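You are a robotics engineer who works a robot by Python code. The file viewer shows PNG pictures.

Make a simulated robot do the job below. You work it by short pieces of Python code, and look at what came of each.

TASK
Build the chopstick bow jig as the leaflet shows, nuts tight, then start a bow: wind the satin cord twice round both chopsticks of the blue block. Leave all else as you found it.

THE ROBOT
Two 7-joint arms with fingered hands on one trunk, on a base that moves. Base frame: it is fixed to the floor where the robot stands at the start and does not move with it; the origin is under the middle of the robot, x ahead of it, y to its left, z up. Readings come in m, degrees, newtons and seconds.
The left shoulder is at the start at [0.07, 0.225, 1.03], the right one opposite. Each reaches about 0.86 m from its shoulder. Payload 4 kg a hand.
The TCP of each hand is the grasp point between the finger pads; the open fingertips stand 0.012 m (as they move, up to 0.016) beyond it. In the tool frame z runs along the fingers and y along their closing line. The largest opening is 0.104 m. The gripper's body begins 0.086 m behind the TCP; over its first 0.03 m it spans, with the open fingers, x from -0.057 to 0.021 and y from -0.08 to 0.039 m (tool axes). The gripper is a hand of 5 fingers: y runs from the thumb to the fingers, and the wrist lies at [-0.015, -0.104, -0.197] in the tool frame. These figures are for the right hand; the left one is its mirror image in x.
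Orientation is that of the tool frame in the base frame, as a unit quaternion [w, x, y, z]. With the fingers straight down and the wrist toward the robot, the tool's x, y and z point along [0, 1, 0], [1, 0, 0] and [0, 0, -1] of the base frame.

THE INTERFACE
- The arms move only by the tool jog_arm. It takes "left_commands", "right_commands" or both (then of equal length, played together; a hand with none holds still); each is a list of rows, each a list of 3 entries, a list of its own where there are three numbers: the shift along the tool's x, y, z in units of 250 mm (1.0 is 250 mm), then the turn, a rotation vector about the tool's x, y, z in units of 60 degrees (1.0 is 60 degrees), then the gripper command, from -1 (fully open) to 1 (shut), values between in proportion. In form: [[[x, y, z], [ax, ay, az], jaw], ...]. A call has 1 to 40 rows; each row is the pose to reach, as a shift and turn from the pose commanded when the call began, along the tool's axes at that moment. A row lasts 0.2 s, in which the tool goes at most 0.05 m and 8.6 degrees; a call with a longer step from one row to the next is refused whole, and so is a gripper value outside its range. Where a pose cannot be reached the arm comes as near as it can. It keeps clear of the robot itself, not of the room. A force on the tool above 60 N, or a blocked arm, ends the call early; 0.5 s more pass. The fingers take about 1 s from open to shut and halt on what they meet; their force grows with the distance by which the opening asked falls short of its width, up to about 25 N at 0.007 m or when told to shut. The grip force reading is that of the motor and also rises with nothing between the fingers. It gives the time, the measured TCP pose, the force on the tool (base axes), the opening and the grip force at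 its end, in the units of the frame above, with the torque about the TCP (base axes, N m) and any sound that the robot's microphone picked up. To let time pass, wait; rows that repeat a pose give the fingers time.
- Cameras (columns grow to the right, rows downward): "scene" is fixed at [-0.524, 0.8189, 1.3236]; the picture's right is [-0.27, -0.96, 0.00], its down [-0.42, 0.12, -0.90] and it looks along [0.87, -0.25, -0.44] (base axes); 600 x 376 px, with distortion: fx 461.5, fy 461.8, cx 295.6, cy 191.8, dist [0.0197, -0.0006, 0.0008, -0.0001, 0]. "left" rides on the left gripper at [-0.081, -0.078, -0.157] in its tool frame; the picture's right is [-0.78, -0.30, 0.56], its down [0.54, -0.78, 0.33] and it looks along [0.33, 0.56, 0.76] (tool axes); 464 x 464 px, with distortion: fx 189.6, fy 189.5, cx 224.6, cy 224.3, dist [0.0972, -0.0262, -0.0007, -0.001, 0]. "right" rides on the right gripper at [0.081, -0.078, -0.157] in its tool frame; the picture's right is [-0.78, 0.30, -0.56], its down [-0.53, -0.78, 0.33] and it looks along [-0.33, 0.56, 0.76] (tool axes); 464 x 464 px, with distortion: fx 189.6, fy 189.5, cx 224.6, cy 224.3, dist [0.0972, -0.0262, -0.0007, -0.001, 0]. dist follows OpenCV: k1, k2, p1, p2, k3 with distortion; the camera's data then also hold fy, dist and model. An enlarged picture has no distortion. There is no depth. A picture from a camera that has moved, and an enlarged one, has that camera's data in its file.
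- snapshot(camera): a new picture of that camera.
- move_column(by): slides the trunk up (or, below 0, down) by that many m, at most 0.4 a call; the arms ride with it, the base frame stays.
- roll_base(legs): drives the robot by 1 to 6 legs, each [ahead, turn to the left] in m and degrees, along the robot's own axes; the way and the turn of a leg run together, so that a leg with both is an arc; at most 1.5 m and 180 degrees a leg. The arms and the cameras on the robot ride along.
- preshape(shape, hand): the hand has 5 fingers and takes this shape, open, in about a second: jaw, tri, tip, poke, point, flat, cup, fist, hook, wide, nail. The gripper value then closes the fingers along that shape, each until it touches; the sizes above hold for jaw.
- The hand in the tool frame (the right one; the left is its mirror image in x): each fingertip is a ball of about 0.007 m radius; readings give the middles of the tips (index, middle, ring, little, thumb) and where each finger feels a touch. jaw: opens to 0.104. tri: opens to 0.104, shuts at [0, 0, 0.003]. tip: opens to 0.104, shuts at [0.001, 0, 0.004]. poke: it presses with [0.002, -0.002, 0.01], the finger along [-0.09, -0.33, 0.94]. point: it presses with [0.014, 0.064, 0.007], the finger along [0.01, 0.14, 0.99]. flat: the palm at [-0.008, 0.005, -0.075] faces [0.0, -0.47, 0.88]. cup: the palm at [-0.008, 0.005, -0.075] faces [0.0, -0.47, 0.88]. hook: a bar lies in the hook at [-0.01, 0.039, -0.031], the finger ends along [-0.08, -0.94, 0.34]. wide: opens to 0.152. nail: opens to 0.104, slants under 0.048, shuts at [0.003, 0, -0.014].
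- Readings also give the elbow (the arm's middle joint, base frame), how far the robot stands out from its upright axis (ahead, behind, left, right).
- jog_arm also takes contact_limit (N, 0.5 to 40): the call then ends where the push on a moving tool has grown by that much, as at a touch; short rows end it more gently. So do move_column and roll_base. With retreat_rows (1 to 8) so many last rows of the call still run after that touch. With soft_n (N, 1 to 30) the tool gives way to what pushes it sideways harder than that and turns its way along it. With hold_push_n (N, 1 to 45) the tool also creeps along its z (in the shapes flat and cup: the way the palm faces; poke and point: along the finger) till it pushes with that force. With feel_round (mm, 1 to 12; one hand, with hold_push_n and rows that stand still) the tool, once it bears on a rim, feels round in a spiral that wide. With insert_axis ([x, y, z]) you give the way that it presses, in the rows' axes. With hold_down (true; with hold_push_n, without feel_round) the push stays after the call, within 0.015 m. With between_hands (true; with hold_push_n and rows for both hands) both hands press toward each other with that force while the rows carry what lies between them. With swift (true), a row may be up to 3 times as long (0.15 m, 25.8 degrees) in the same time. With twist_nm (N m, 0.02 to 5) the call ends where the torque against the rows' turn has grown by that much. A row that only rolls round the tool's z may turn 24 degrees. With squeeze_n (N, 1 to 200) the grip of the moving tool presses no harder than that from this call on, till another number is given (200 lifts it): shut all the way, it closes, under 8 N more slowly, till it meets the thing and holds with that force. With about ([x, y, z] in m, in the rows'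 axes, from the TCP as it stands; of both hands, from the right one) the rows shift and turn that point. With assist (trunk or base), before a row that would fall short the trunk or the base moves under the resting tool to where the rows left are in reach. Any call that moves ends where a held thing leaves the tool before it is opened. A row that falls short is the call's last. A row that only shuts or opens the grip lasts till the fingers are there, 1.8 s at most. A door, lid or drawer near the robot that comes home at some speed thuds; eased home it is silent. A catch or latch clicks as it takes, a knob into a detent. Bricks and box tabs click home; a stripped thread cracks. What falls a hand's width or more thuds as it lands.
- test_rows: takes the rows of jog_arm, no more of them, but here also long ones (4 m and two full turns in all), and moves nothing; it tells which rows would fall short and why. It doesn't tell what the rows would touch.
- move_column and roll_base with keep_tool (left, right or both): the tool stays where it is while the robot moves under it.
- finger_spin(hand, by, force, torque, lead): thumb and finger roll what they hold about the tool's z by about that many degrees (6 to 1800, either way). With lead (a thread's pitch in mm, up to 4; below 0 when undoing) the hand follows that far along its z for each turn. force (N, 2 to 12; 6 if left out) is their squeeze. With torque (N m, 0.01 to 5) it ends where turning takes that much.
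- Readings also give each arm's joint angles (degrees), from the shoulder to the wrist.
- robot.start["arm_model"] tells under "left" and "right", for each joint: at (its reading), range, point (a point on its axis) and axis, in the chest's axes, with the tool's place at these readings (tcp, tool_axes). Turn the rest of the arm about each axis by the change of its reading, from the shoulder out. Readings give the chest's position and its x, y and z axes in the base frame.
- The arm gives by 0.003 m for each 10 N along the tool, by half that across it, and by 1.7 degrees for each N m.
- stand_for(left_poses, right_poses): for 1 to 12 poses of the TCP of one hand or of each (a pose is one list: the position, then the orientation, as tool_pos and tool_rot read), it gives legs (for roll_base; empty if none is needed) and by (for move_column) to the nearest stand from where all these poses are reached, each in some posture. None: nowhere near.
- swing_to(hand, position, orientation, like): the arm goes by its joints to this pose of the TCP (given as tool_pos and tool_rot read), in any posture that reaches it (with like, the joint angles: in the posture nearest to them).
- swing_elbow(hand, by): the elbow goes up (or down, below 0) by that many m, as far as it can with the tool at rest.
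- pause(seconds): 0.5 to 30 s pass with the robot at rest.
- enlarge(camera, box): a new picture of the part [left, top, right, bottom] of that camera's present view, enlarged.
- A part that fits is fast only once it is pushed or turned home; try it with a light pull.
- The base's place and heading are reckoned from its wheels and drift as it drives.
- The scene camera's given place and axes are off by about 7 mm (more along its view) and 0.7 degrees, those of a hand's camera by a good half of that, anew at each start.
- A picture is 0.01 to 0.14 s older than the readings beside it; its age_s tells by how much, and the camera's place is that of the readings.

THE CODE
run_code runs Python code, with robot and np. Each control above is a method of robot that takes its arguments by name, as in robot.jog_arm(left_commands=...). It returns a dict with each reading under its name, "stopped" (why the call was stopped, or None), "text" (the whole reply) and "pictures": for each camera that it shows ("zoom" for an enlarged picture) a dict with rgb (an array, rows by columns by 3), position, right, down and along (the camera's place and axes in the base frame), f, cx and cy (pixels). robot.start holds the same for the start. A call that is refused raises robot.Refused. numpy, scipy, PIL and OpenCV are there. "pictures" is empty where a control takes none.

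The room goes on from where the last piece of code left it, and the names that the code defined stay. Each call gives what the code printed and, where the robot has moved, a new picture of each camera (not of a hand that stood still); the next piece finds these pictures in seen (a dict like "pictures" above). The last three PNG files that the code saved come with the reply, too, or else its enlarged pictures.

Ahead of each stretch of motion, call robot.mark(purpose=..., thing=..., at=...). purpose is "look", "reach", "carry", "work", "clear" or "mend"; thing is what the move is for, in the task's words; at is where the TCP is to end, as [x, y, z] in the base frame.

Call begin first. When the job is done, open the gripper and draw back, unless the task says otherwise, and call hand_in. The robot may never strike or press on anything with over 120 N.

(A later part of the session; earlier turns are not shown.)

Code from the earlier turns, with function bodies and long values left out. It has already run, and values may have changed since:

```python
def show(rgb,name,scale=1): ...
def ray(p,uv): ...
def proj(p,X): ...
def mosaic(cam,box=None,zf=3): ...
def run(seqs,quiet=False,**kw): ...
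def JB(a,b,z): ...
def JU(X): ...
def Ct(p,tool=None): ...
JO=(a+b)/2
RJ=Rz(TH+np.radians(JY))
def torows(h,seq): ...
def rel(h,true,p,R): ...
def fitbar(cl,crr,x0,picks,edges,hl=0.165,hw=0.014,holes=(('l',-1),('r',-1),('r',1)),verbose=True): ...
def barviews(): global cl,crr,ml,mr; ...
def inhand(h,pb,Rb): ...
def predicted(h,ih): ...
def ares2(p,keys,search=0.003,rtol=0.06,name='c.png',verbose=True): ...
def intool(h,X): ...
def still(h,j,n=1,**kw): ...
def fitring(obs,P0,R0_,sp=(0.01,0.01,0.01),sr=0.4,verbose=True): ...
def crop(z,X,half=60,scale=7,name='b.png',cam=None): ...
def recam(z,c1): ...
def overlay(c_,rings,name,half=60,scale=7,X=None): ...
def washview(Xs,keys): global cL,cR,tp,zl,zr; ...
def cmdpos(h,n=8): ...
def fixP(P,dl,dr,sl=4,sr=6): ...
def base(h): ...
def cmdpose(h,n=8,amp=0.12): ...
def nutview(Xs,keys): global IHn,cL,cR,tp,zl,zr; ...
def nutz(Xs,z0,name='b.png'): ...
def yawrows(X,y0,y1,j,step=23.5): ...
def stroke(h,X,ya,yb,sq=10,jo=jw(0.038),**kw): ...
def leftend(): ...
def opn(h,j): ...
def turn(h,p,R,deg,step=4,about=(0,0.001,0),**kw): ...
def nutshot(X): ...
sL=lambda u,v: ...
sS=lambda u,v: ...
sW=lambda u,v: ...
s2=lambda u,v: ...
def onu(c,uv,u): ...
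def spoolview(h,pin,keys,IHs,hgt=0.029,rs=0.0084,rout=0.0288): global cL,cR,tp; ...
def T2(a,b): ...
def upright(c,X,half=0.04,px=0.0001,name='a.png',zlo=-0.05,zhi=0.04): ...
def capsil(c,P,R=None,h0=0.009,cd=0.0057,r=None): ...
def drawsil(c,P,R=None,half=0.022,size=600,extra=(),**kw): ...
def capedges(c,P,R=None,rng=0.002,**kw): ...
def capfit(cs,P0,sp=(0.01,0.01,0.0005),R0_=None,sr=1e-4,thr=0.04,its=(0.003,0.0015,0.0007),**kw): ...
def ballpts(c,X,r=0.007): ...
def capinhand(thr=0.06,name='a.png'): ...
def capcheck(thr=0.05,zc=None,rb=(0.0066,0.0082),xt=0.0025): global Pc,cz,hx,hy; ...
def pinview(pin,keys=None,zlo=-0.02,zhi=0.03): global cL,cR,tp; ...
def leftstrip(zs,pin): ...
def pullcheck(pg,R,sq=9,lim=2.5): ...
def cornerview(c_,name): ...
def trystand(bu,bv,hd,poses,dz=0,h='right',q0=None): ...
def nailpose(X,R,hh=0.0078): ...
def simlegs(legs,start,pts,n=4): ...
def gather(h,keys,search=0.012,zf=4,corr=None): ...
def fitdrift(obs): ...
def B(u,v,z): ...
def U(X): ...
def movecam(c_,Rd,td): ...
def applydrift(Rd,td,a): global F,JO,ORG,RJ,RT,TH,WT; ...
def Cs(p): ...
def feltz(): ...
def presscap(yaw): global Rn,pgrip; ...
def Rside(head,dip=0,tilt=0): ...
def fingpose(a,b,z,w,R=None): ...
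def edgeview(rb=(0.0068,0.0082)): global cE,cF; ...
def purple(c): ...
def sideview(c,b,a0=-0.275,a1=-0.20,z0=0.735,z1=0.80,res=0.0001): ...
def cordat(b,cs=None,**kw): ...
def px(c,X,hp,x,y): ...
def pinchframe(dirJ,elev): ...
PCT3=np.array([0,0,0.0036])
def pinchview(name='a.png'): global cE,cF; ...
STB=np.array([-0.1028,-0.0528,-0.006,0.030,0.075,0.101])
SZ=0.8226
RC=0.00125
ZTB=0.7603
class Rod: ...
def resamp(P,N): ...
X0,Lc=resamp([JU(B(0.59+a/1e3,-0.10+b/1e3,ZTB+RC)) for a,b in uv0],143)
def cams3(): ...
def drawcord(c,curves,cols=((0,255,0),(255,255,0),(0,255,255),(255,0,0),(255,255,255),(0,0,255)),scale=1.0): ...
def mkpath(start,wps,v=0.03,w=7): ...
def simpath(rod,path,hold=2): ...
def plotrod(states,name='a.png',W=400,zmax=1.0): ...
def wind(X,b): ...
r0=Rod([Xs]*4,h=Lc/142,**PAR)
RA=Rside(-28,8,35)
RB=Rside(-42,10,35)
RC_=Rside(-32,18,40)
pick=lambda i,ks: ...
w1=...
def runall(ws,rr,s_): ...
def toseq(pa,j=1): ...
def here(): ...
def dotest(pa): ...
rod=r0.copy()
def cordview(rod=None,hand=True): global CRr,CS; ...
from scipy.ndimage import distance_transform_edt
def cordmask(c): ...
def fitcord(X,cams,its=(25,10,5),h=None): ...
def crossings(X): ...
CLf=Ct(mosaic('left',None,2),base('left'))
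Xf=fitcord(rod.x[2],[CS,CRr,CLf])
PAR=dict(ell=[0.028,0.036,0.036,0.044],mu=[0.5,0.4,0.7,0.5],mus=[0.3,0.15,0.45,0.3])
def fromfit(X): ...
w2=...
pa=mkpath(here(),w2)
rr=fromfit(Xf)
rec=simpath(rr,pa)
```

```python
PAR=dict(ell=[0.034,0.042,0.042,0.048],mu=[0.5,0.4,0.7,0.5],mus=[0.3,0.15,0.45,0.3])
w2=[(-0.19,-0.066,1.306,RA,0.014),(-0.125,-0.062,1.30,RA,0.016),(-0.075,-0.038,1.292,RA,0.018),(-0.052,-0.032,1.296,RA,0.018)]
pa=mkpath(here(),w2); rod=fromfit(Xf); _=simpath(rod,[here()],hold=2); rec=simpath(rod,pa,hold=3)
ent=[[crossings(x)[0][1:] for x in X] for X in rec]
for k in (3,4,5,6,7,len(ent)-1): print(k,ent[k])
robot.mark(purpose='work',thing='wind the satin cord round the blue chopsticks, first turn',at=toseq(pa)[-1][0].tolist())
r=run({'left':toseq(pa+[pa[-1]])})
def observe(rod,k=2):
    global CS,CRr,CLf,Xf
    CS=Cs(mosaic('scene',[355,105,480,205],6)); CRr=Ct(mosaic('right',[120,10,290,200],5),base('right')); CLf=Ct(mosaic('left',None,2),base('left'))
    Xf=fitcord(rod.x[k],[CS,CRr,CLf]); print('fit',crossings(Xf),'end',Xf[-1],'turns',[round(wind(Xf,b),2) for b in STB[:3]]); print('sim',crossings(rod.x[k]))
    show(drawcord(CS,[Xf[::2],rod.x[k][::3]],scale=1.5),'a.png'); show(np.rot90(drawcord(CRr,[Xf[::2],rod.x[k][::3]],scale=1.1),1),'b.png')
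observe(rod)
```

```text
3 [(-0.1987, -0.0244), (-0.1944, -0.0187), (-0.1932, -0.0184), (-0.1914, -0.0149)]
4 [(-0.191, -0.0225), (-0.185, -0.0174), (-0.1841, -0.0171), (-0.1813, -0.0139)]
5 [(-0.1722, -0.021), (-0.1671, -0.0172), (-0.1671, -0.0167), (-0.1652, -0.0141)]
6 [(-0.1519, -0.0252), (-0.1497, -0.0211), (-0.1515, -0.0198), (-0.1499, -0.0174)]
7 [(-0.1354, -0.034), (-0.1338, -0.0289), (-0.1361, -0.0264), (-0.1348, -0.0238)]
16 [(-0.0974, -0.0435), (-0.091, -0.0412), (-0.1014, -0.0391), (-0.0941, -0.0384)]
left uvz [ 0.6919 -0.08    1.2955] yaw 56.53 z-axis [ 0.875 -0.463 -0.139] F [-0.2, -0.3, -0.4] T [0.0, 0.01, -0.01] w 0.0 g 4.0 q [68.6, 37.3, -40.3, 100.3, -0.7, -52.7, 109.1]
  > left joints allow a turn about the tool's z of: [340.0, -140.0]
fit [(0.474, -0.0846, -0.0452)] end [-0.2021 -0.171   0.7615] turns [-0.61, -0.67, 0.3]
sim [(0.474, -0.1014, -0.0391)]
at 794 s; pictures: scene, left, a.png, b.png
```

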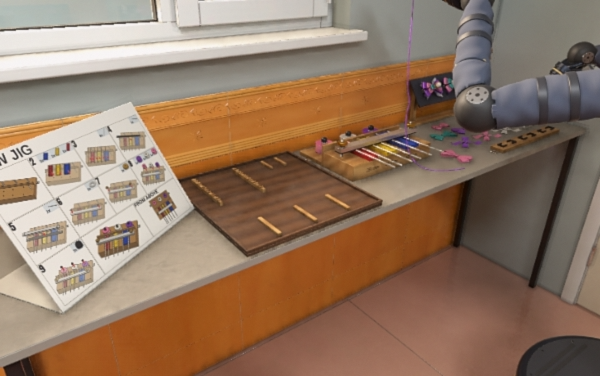

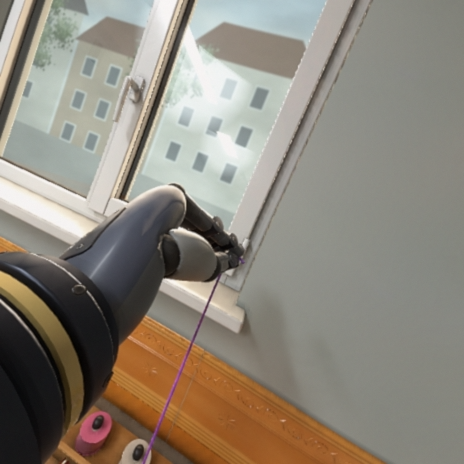

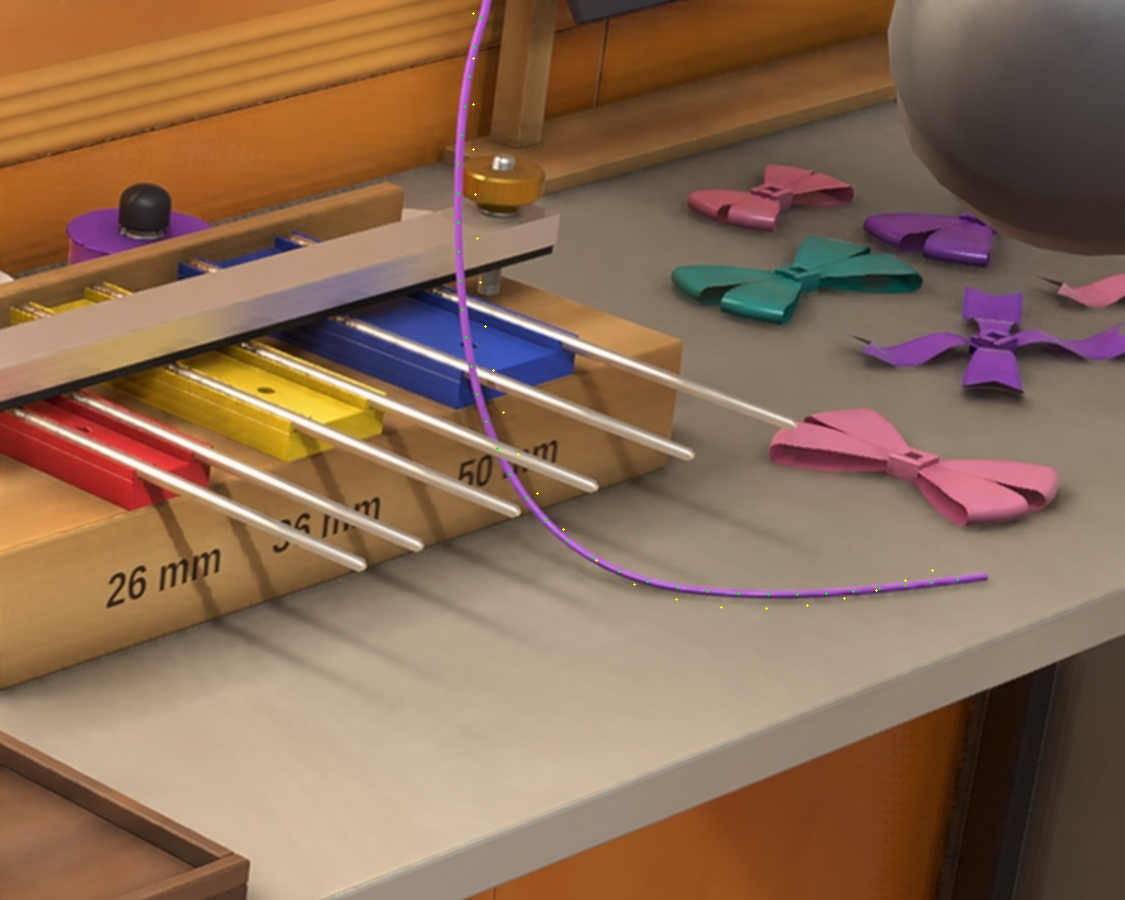

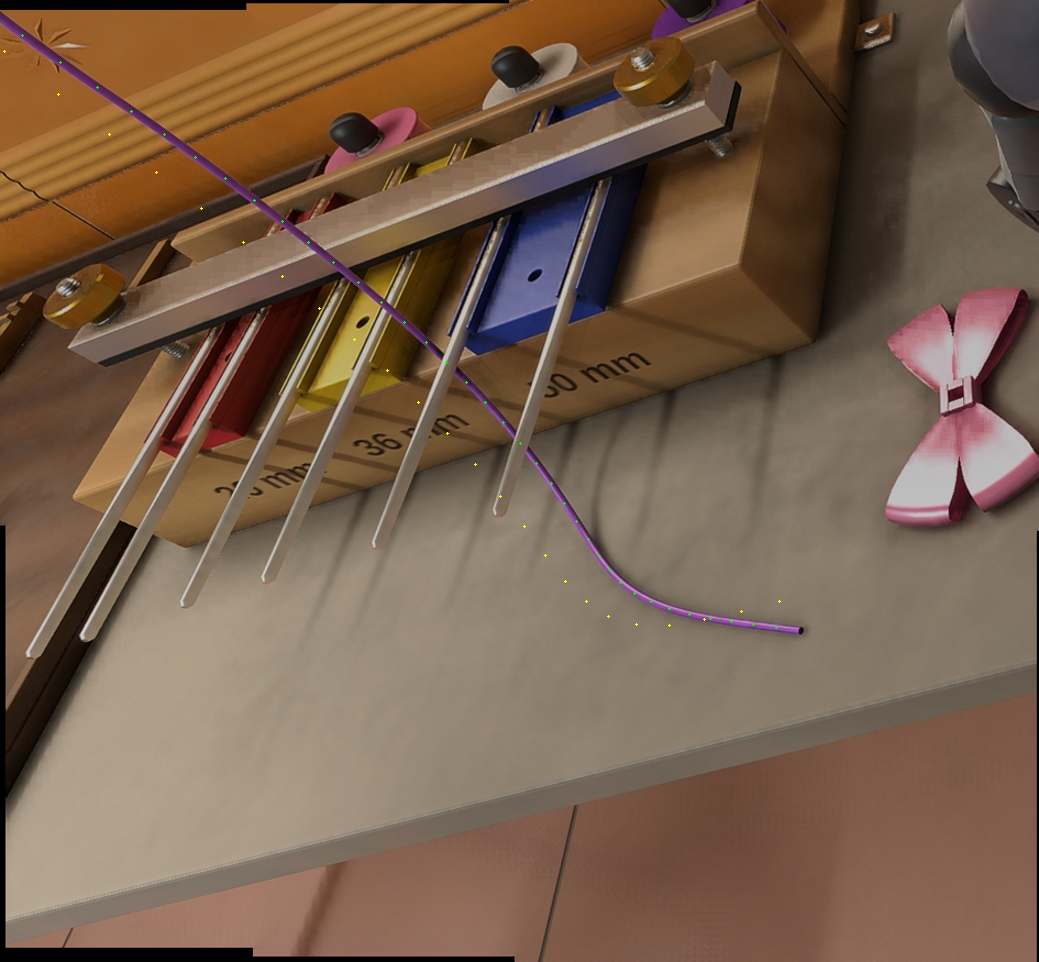

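```python
PAR=dict(ell=[0.034,0.042,0.042,0.048],mu=[0.35,0.25,0.45,0.35],mus=[0.3,0.15,0.45,0.3])
w3=[(-0.068,-0.13,1.29,Rside(-34,8,35),0.025),(-0.085,-0.25,1.24,RB,0.025),(-0.098,-0.29,1.165,RB,0.025),(-0.105,-0.28,1.09,RB,0.025)]
w4=[(-0.16,-0.23,1.04,RB,0.025),(-0.215,-0.15,0.99,RC_,0.025),(-0.215,-0.04,0.93,RC_,0.02),(-0.195,-0.008,0.915,RC_,0.02)]
w5=[(-0.11,-0.015,0.92,RC_,0.02),(-0.095,-0.018,1.0,RC_,0.025),(-0.11,-0.025,1.145,RA,0.025)]
PA,REC,RS_=runall((w3+w4,w5),fromfit(Xf),here()); print([len(x) for x in PA])
plotrod(pick(0,[6,9,12,15,18,21,24,27,30,-1])+pick(1,[3,5,8,11,14,-1]),zmax=0.93); dotest(PA[0])
print([crossings(x) for x in REC[0][-1]])
```

```text
[35, 16]
every row is in reach
[[(0.095, -0.1957, -0.0275), (0.399, -0.0788, -0.1087), (0.469, -0.0854, -0.0478)], [(0.09, -0.1996, -0.0225), (0.394, -0.0745, -0.1092), (0.464, -0.0808, -0.0475)], [(0.095, -0.1969, -0.0306), (0.399, -0.0746, -0.1093), (0.464, -0.0798, -0.0479)], [(0.095, -0.2007, -0.0259), (0.394, -0.074, -0.1097), (0.459, -0.0772, -0.0475)]]
at 794 s; pictures: scene, a.png
```

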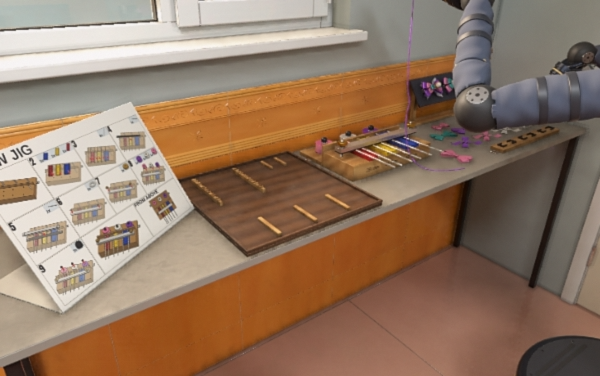

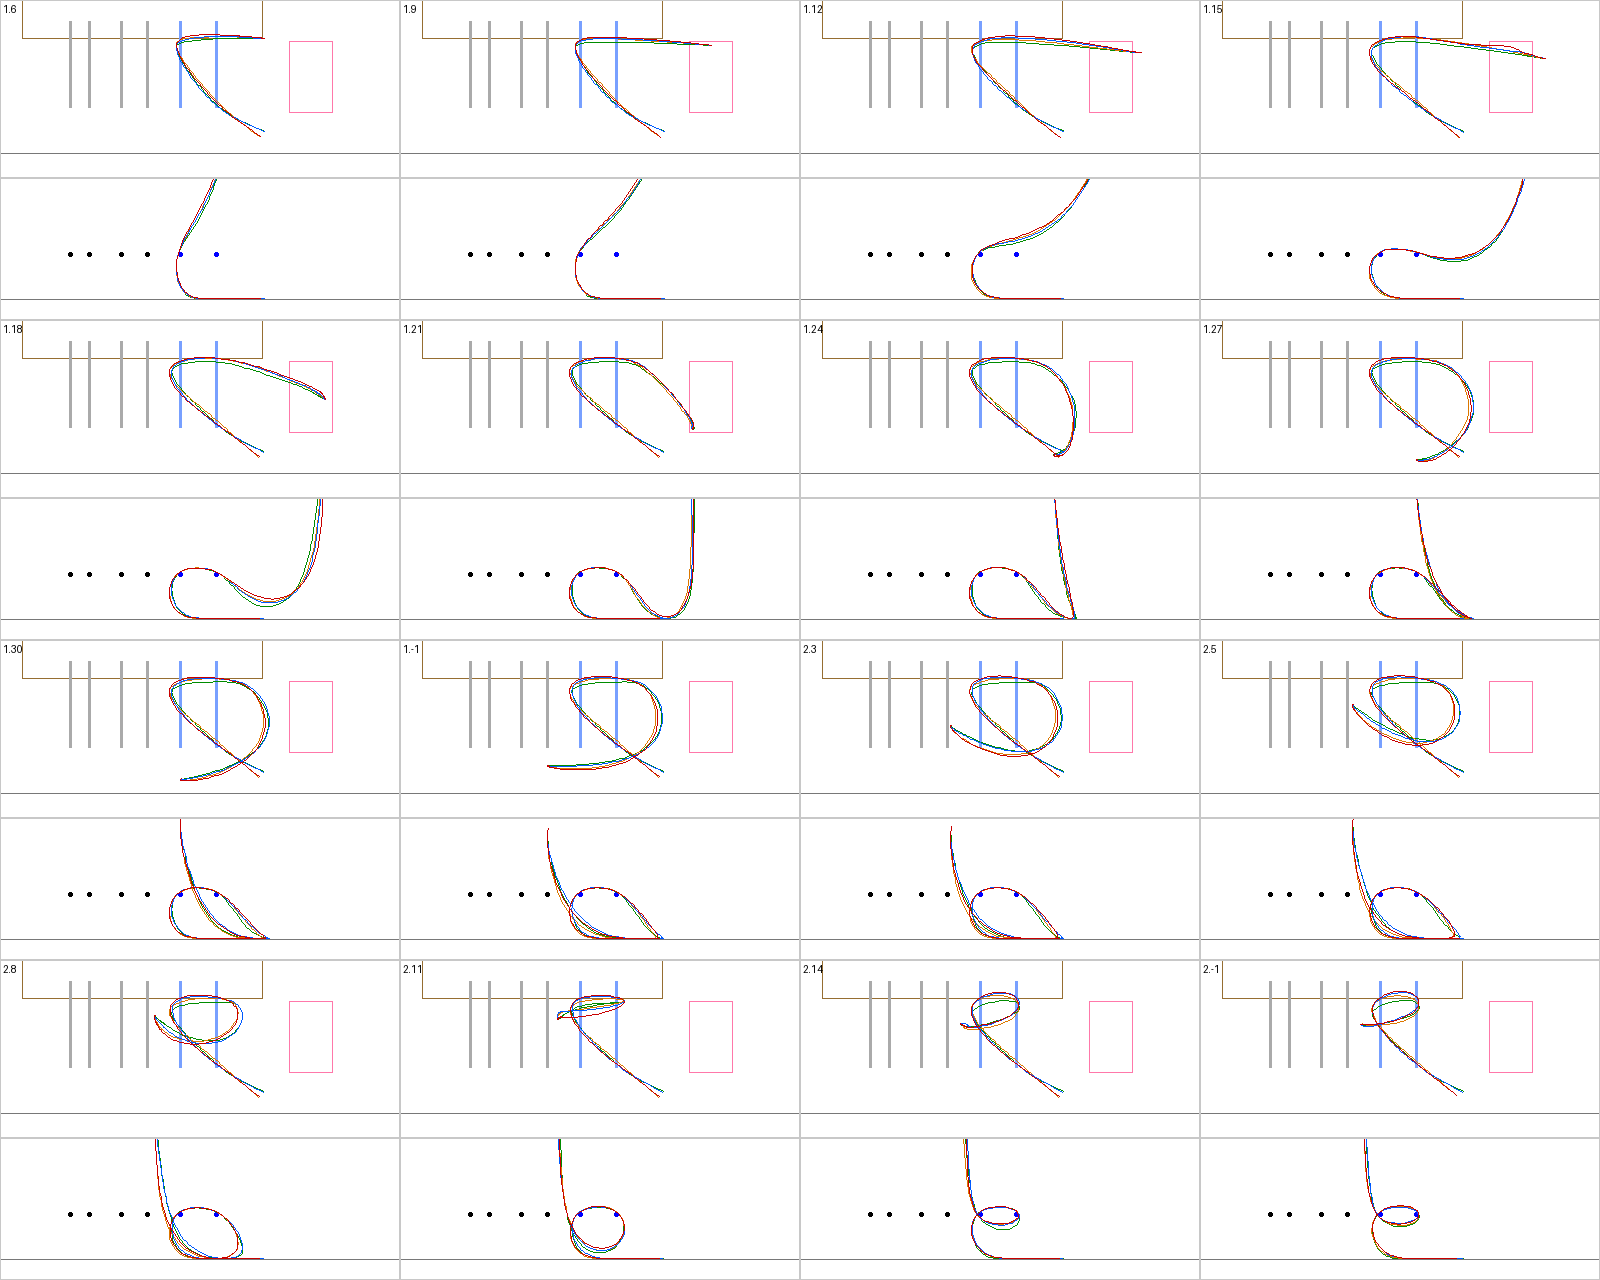

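```python
w3=[(-0.095,-0.04,1.30,RA,0.02),(-0.105,-0.13,1.293,Rside(-34,8,35),0.025),(-0.115,-0.25,1.243,RB,0.025),(-0.12,-0.29,1.168,RB,0.025),(-0.122,-0.28,1.093,RB,0.025)]
w4=[(-0.168,-0.228,1.04,RB,0.025),(-0.22,-0.15,0.99,RC_,0.025),(-0.22,-0.04,0.93,RC_,0.02),(-0.205,-0.008,0.915,RC_,0.02)]
w5=[(-0.12,-0.015,0.92,RC_,0.02),(-0.11,-0.018,1.0,RC_,0.025),(-0.12,-0.025,1.15,RA,0.025)]
PA,REC,RS_=runall((w3+w4,w5),fromfit(Xf),here()); print([len(x) for x in PA])
plotrod(pick(0,[6,9,12,15,18,21,24,27,30,-1])+pick(1,[3,5,8,11,14,-1]),zmax=0.93); dotest(PA[0])
print([crossings(x) for x in REC[0][-1]]); print([crossings(x) for x in REC[1][-1]])
```

```text
[36, 16]
every row is in reach
[[(0.095, -0.206, -0.0278), (0.404, -0.0925, -0.1088), (0.469, -0.0954, -0.0478)], [(0.09, -0.2093, -0.023), (0.399, -0.0842, -0.1092), (0.469, -0.0905, -0.0475)], [(0.095, -0.2066, -0.031), (0.404, -0.0835, -0.1092), (0.469, -0.0858, -0.048)], [(0.095, -0.2085, -0.0271), (0.399, -0.0766, -0.1096), (0.469, -0.0886, -0.0476)]]
[[(0.324, -0.1214, -0.0485), (0.404, -0.0959, -0.1064), (0.474, -0.0949, -0.0479)], [(0.329, -0.1207, -0.0482), (0.404, -0.093, -0.1063), (0.479, -0.0849, -0.0479)], [(0.324, -0.1166, -0.0485), (0.399, -0.0843, -0.1062), (0.469, -0.0837, -0.0479)], [(0.324, -0.116, -0.0482), (0.404, -0.0851, -0.1063), (0.479, -0.0822, -0.0481)]]
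at 794 s; pictures: scene, a.png
```

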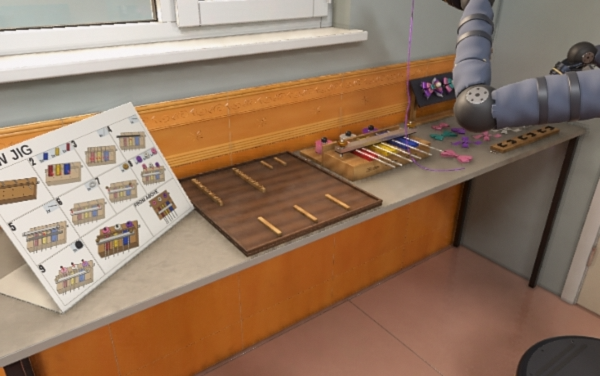

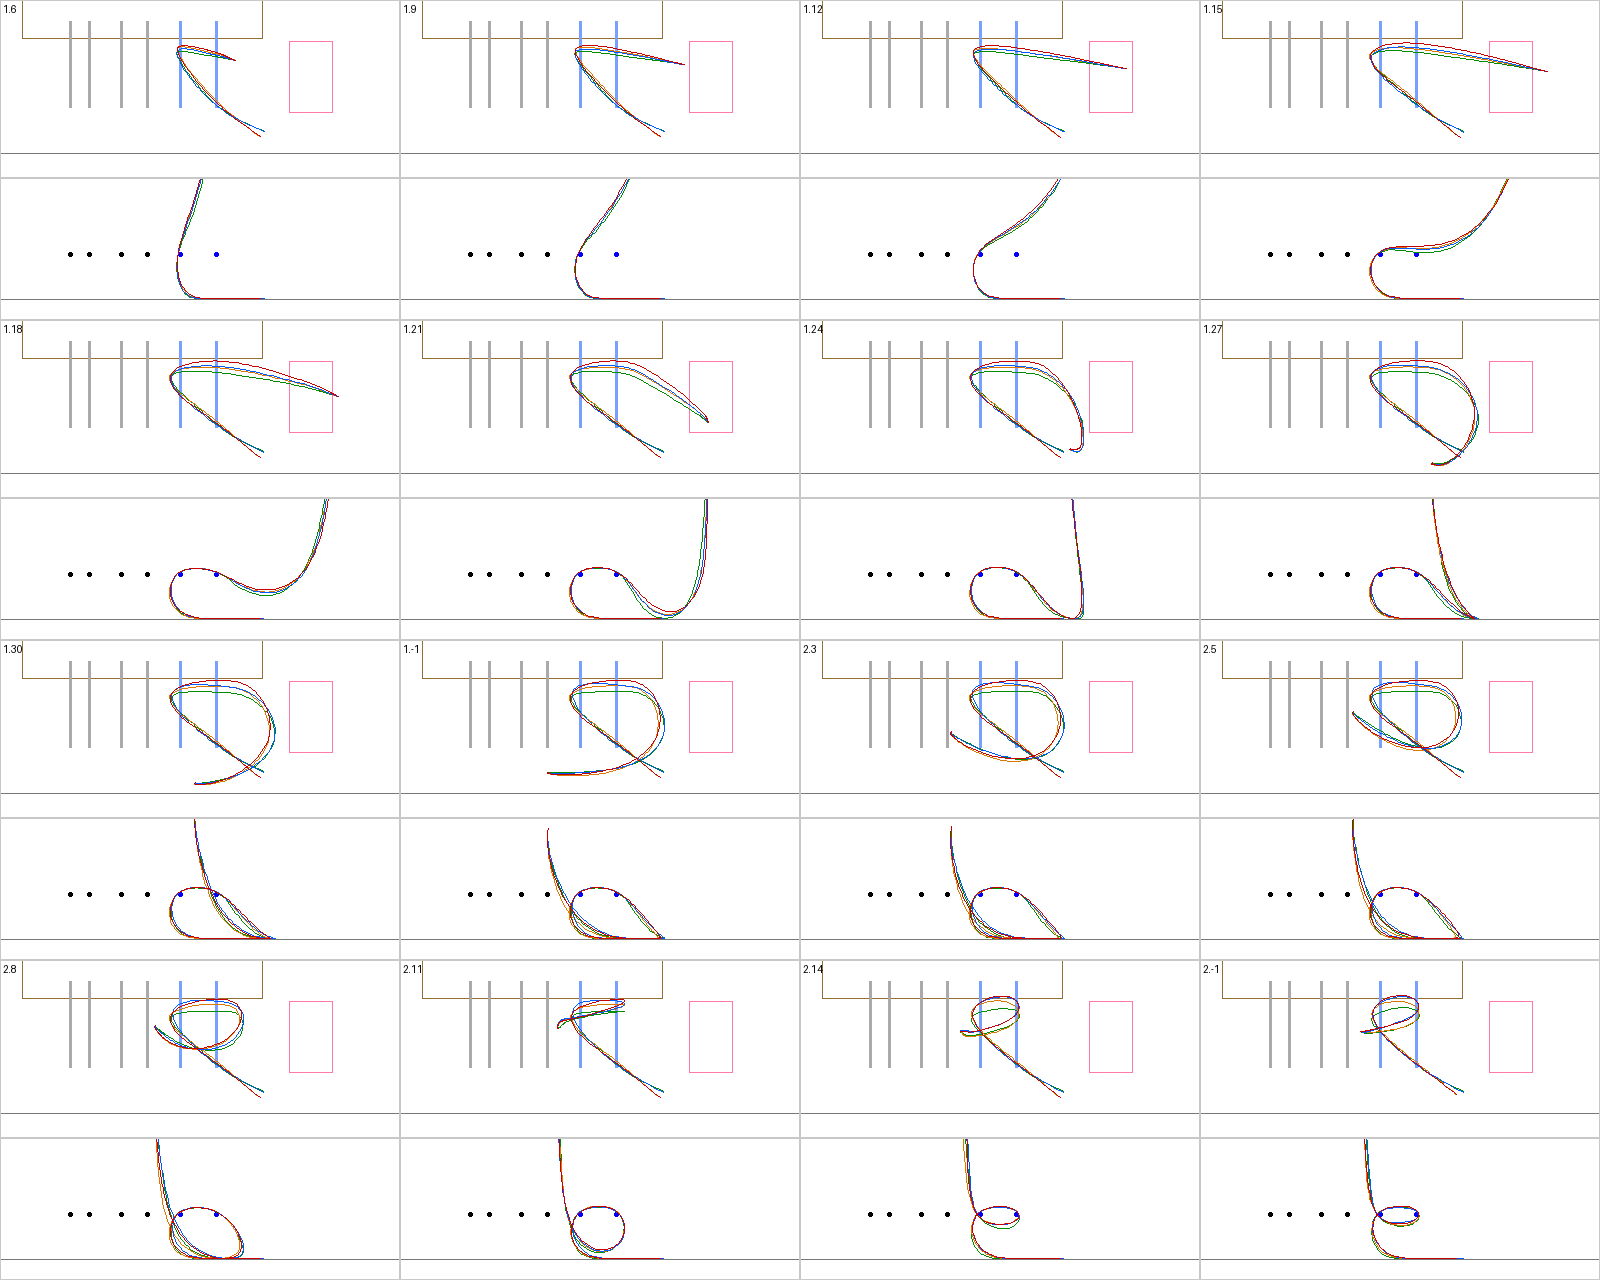

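```python
w3=[(-0.10,-0.04,1.30,RA,0.02),(-0.113,-0.13,1.293,Rside(-34,8,35),0.025),(-0.123,-0.25,1.243,RB,0.025),(-0.126,-0.29,1.168,RB,0.025),(-0.128,-0.275,1.088,RB,0.025)]
pa=mkpath(here(),w3); rod=fromfit(Xf); _=simpath(rod,pa,hold=3)
r=run({'left':toseq(pa)})
observe(rod)
```

```text
left uvz [ 0.6213 -0.3236  1.0875] yaw 41.38 z-axis [ 0.734 -0.657 -0.171] F [-0.4, 0.7, -0.2] T [0.02, -0.01, 0.03] w 0.0 g 3.0 q [48.4, 17.7, -58.5, 104.5, -35.9, -54.3, 127.2]
  > left joints allow a turn about the tool's z of: [210.0, -100.0]
fit [(0.269, -0.1177, -0.2081), (0.404, -0.096, -0.1121), (0.474, -0.1006, -0.0465)] end [-0.2043 -0.1723  0.7613] turns [-0.73, -0.79, 0.18]
sim [(0.269, -0.1141, -0.2245), (0.404, -0.0889, -0.1104), (0.469, -0.0936, -0.0476)]
at 799 s; pictures: scene, left, a.png, b.png
```

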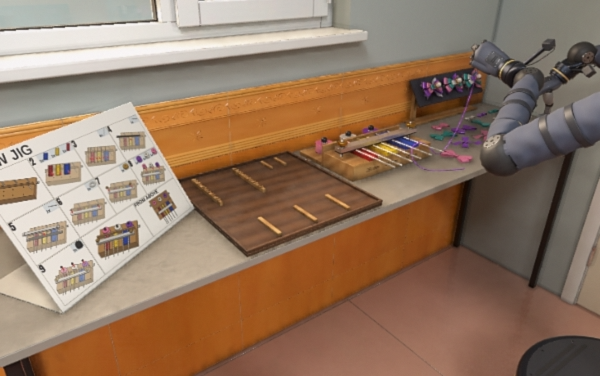

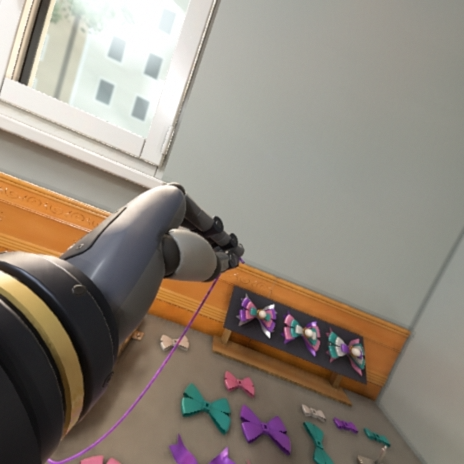

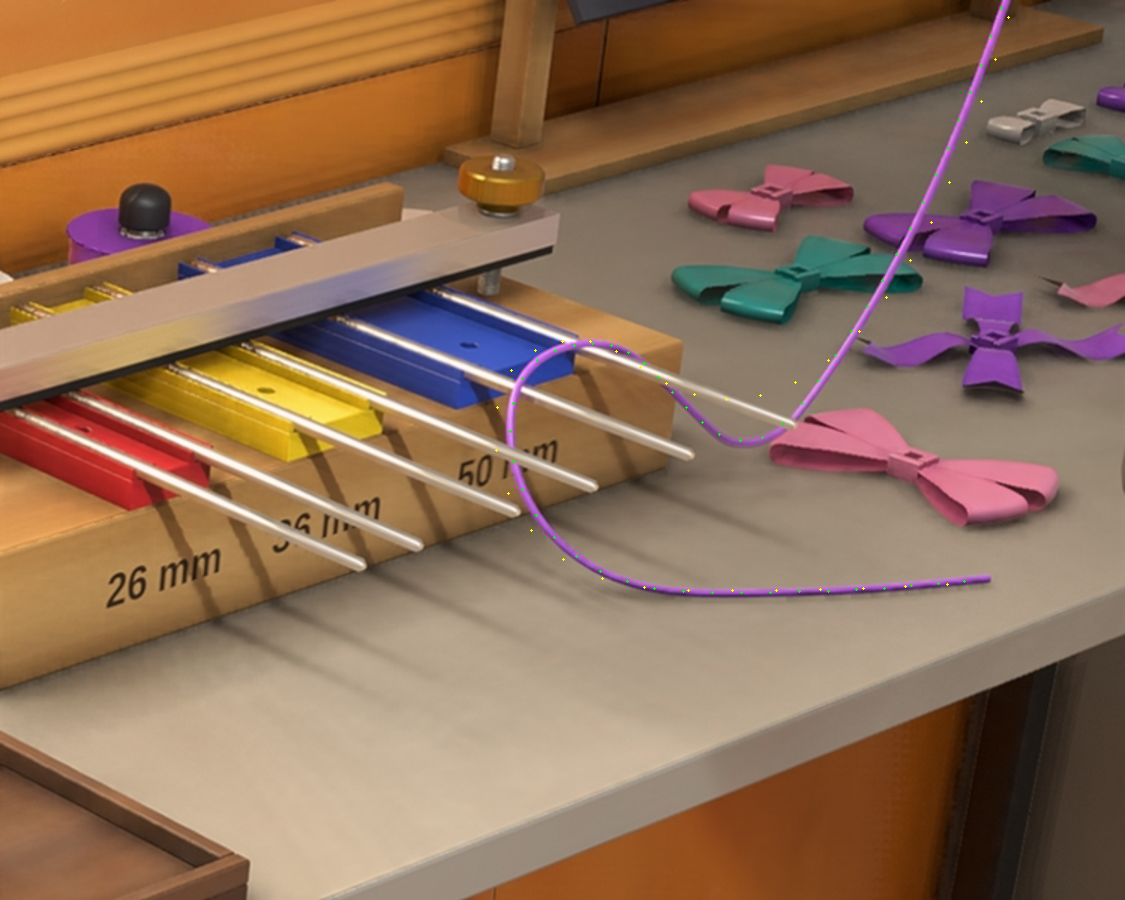

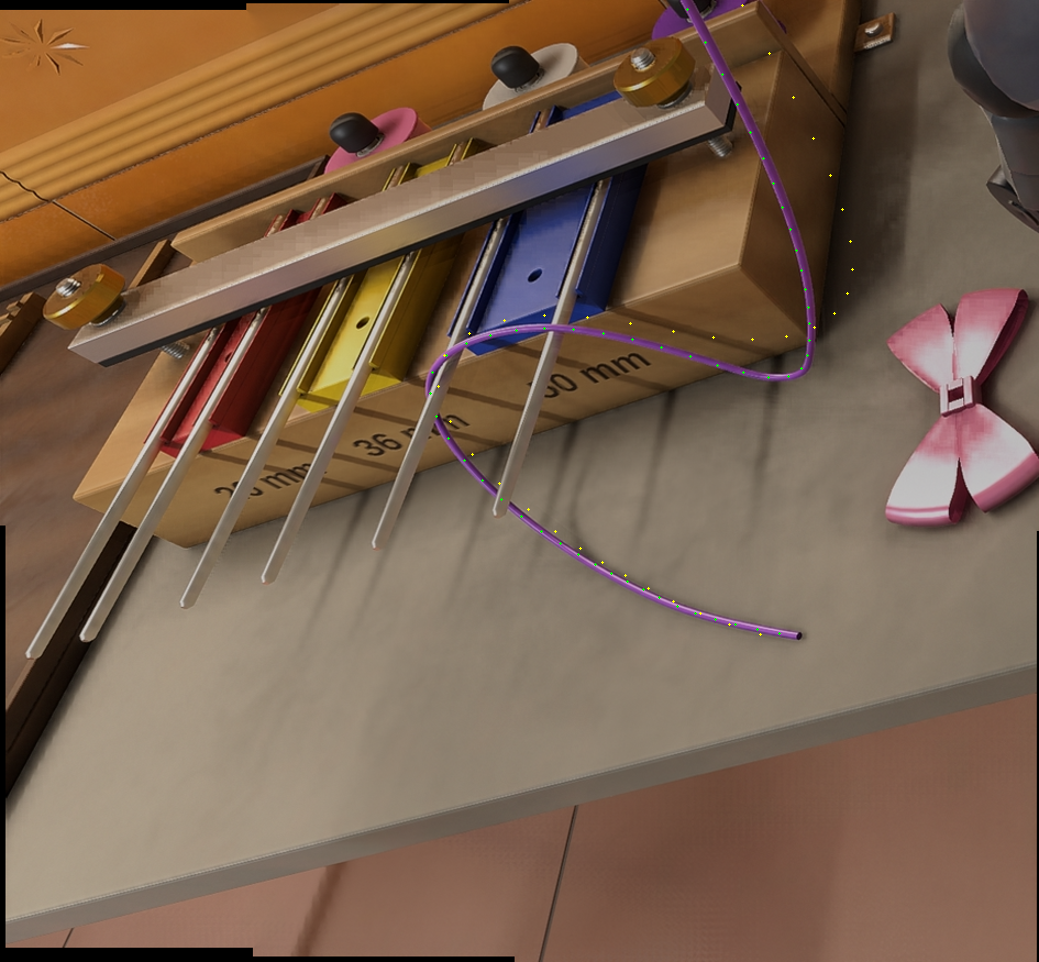

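```python
w4=[(-0.168,-0.228,1.04,RB,0.025),(-0.218,-0.15,0.99,RC_,0.025),(-0.218,-0.04,0.93,RC_,0.022),(-0.20,-0.008,0.915,RC_,0.02)]
pa=mkpath(here(),w4); dotest(pa); rod=fromfit(Xf); _=simpath(rod,pa,hold=3)
r=run({'left':toseq(pa)})
observe(rod,0)
```

```text
every row is in reach
left uvz [ 0.5434 -0.0589  0.9149] yaw 43.48 z-axis [ 0.805 -0.508 -0.306] F [-0.5, 0.6, -0.1] T [-0.01, -0.04, 0.01] w 0.0 g 3.5 q [19.6, 58.7, -54.0, 114.8, -61.5, -47.9, 160.5]
  > left joints allow a turn about the tool's z of: [150.0, -150.0]
fit [(0.095, -0.2092, -0.0252), (0.404, -0.095, -0.1096), (0.474, -0.1016, -0.0447)] end [-0.2045 -0.1713  0.7614] turns [-1.51, -1.6, 0.3]
sim [(0.095, -0.2022, -0.0279), (0.404, -0.0947, -0.1088), (0.474, -0.1007, -0.0476)]
at 803 s; pictures: scene, left, a.png, b.png
```

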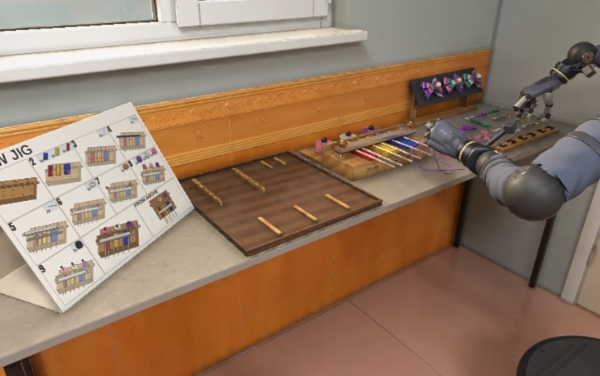

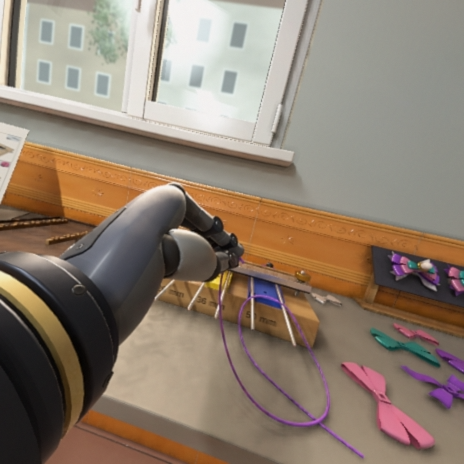

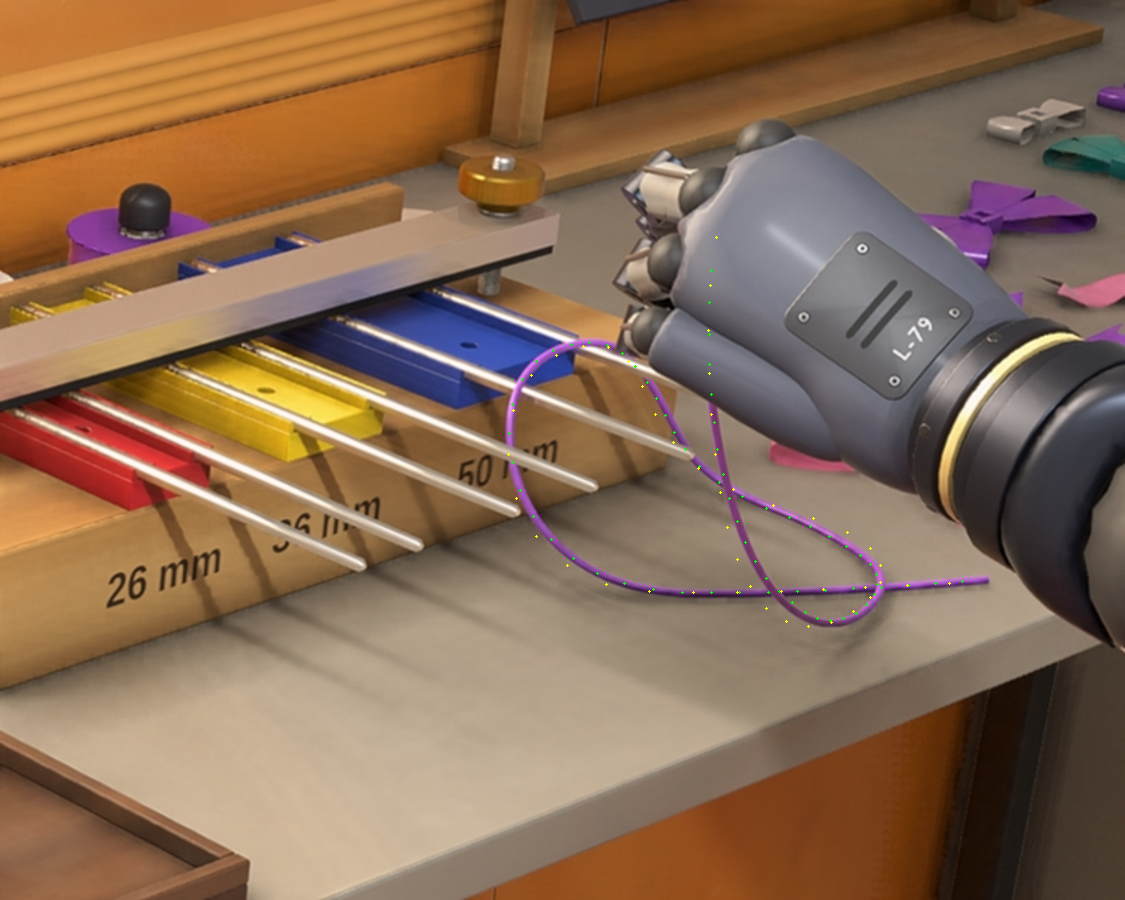

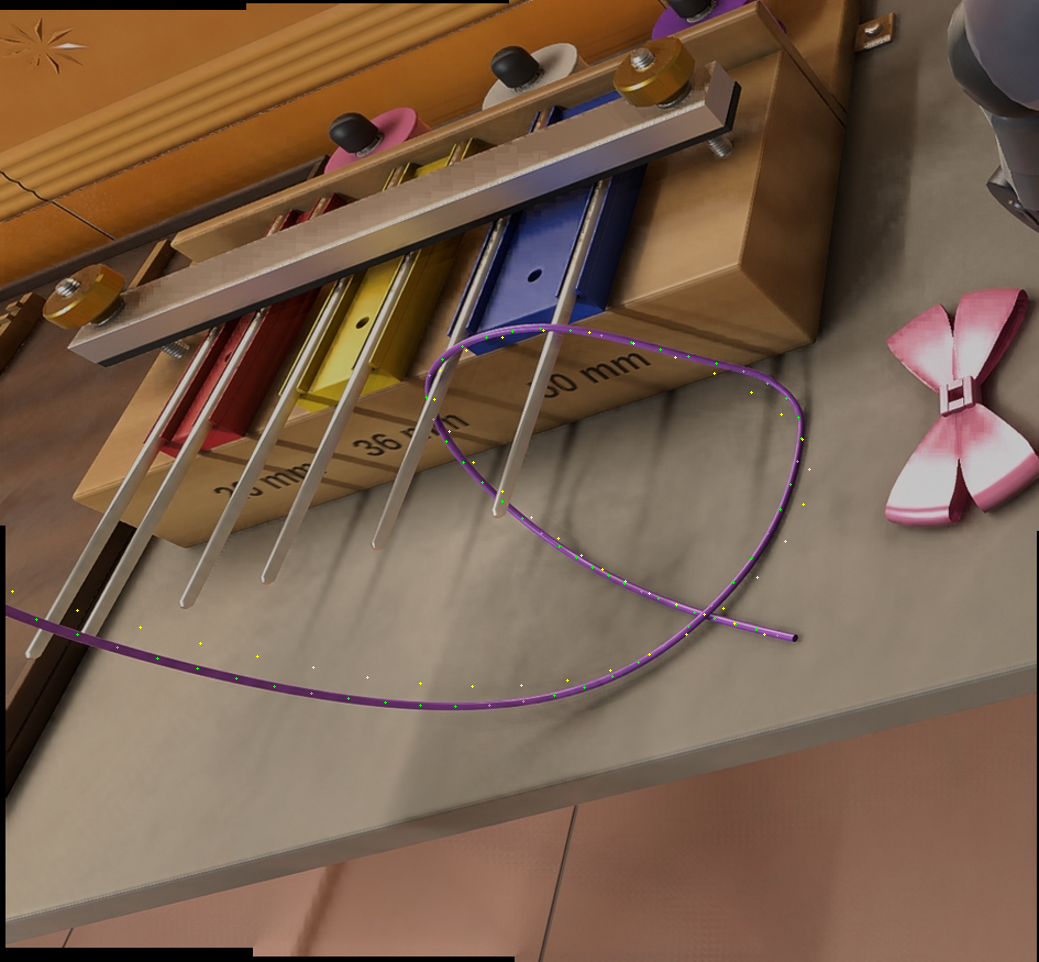

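```python
PAR=dict(ell=[0.036,0.04,0.04,0.044],mu=[0.4,0.3,0.5,0.4],mus=[0.3,0.15,0.45,0.3])
w5=[(-0.125,-0.015,0.922,Rside(-32,18,44),0.018),(-0.108,-0.018,1.0,Rside(-30,15,42),0.022),(-0.115,-0.025,1.15,RA,0.022)]
pa=mkpath(here(),w5); dotest(pa); rod=fromfit(Xf); rec=simpath(rod,pa,hold=3)
for k in (2,3,4,8,12,len(rec)-1): print(k,[crossings(x)[0] for x in rec[k]])
print([x[-1] for x in rod.x])
robot.mark(purpose='work',thing='wind the satin cord round the blue chopsticks, second turn',at=toseq(pa)[-1][0].tolist())
r=run({'left':toseq(pa)})
observe(rod,0)
```

```text
every row is in reach
2 [(0.095, -0.1771, -0.0243), (0.095, -0.1779, -0.0229), (0.095, -0.1775, -0.0265), (0.095, -0.1783, -0.0239)]
3 [(0.1, -0.1633, -0.027), (0.095, -0.1638, -0.0229), (0.1, -0.1648, -0.0277), (0.1, -0.1655, -0.025)]
4 [(0.105, -0.1493, -0.0304), (0.105, -0.1493, -0.0253), (0.105, -0.1502, -0.0297), (0.105, -0.1515, -0.0277)]
8 [(0.18, -0.1274, -0.0396), (0.18, -0.1302, -0.0339), (0.18, -0.1312, -0.0445), (0.18, -0.1344, -0.0403)]
12 [(0.264, -0.0957, -0.0364), (0.264, -0.0979, -0.0368), (0.264, -0.094, -0.0366), (0.264, -0.0972, -0.0356)]
19 [(0.324, -0.1163, -0.0484), (0.329, -0.1196, -0.0483), (0.324, -0.1177, -0.0484), (0.324, -0.1174, -0.0482)]
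[array([-0.2051, -0.1703,  0.7615]), array([-0.205 , -0.1681,  0.7615]), array([-0.2053, -0.1703,  0.7615]), array([-0.2052, -0.1698,  0.7615])]
left uvz [ 0.6285 -0.0727  1.1504] yaw 56.41 z-axis [ 0.874 -0.466 -0.138] F [-1.3, 0.8, -0.3] T [-0.03, -0.01, 0.01] w 0.0 g 4.3 q [50.7, 51.4, -49.7, 117.1, -22.5, -54.5, 135.2]
  > left joints allow a turn about the tool's z of: [70.0, -120.0]
fit [(0.324, -0.1341, -0.0494), (0.399, -0.1023, -0.1056), (0.474, -0.0989, -0.0461)] end [-0.2052 -0.1705  0.7615] turns [-1.6, -1.66, 0.3]
sim [(0.324, -0.1163, -0.0484), (0.404, -0.093, -0.1063), (0.474, -0.0967, -0.0482)]
at 807 s; pictures: scene, left, a.png, b.png
```

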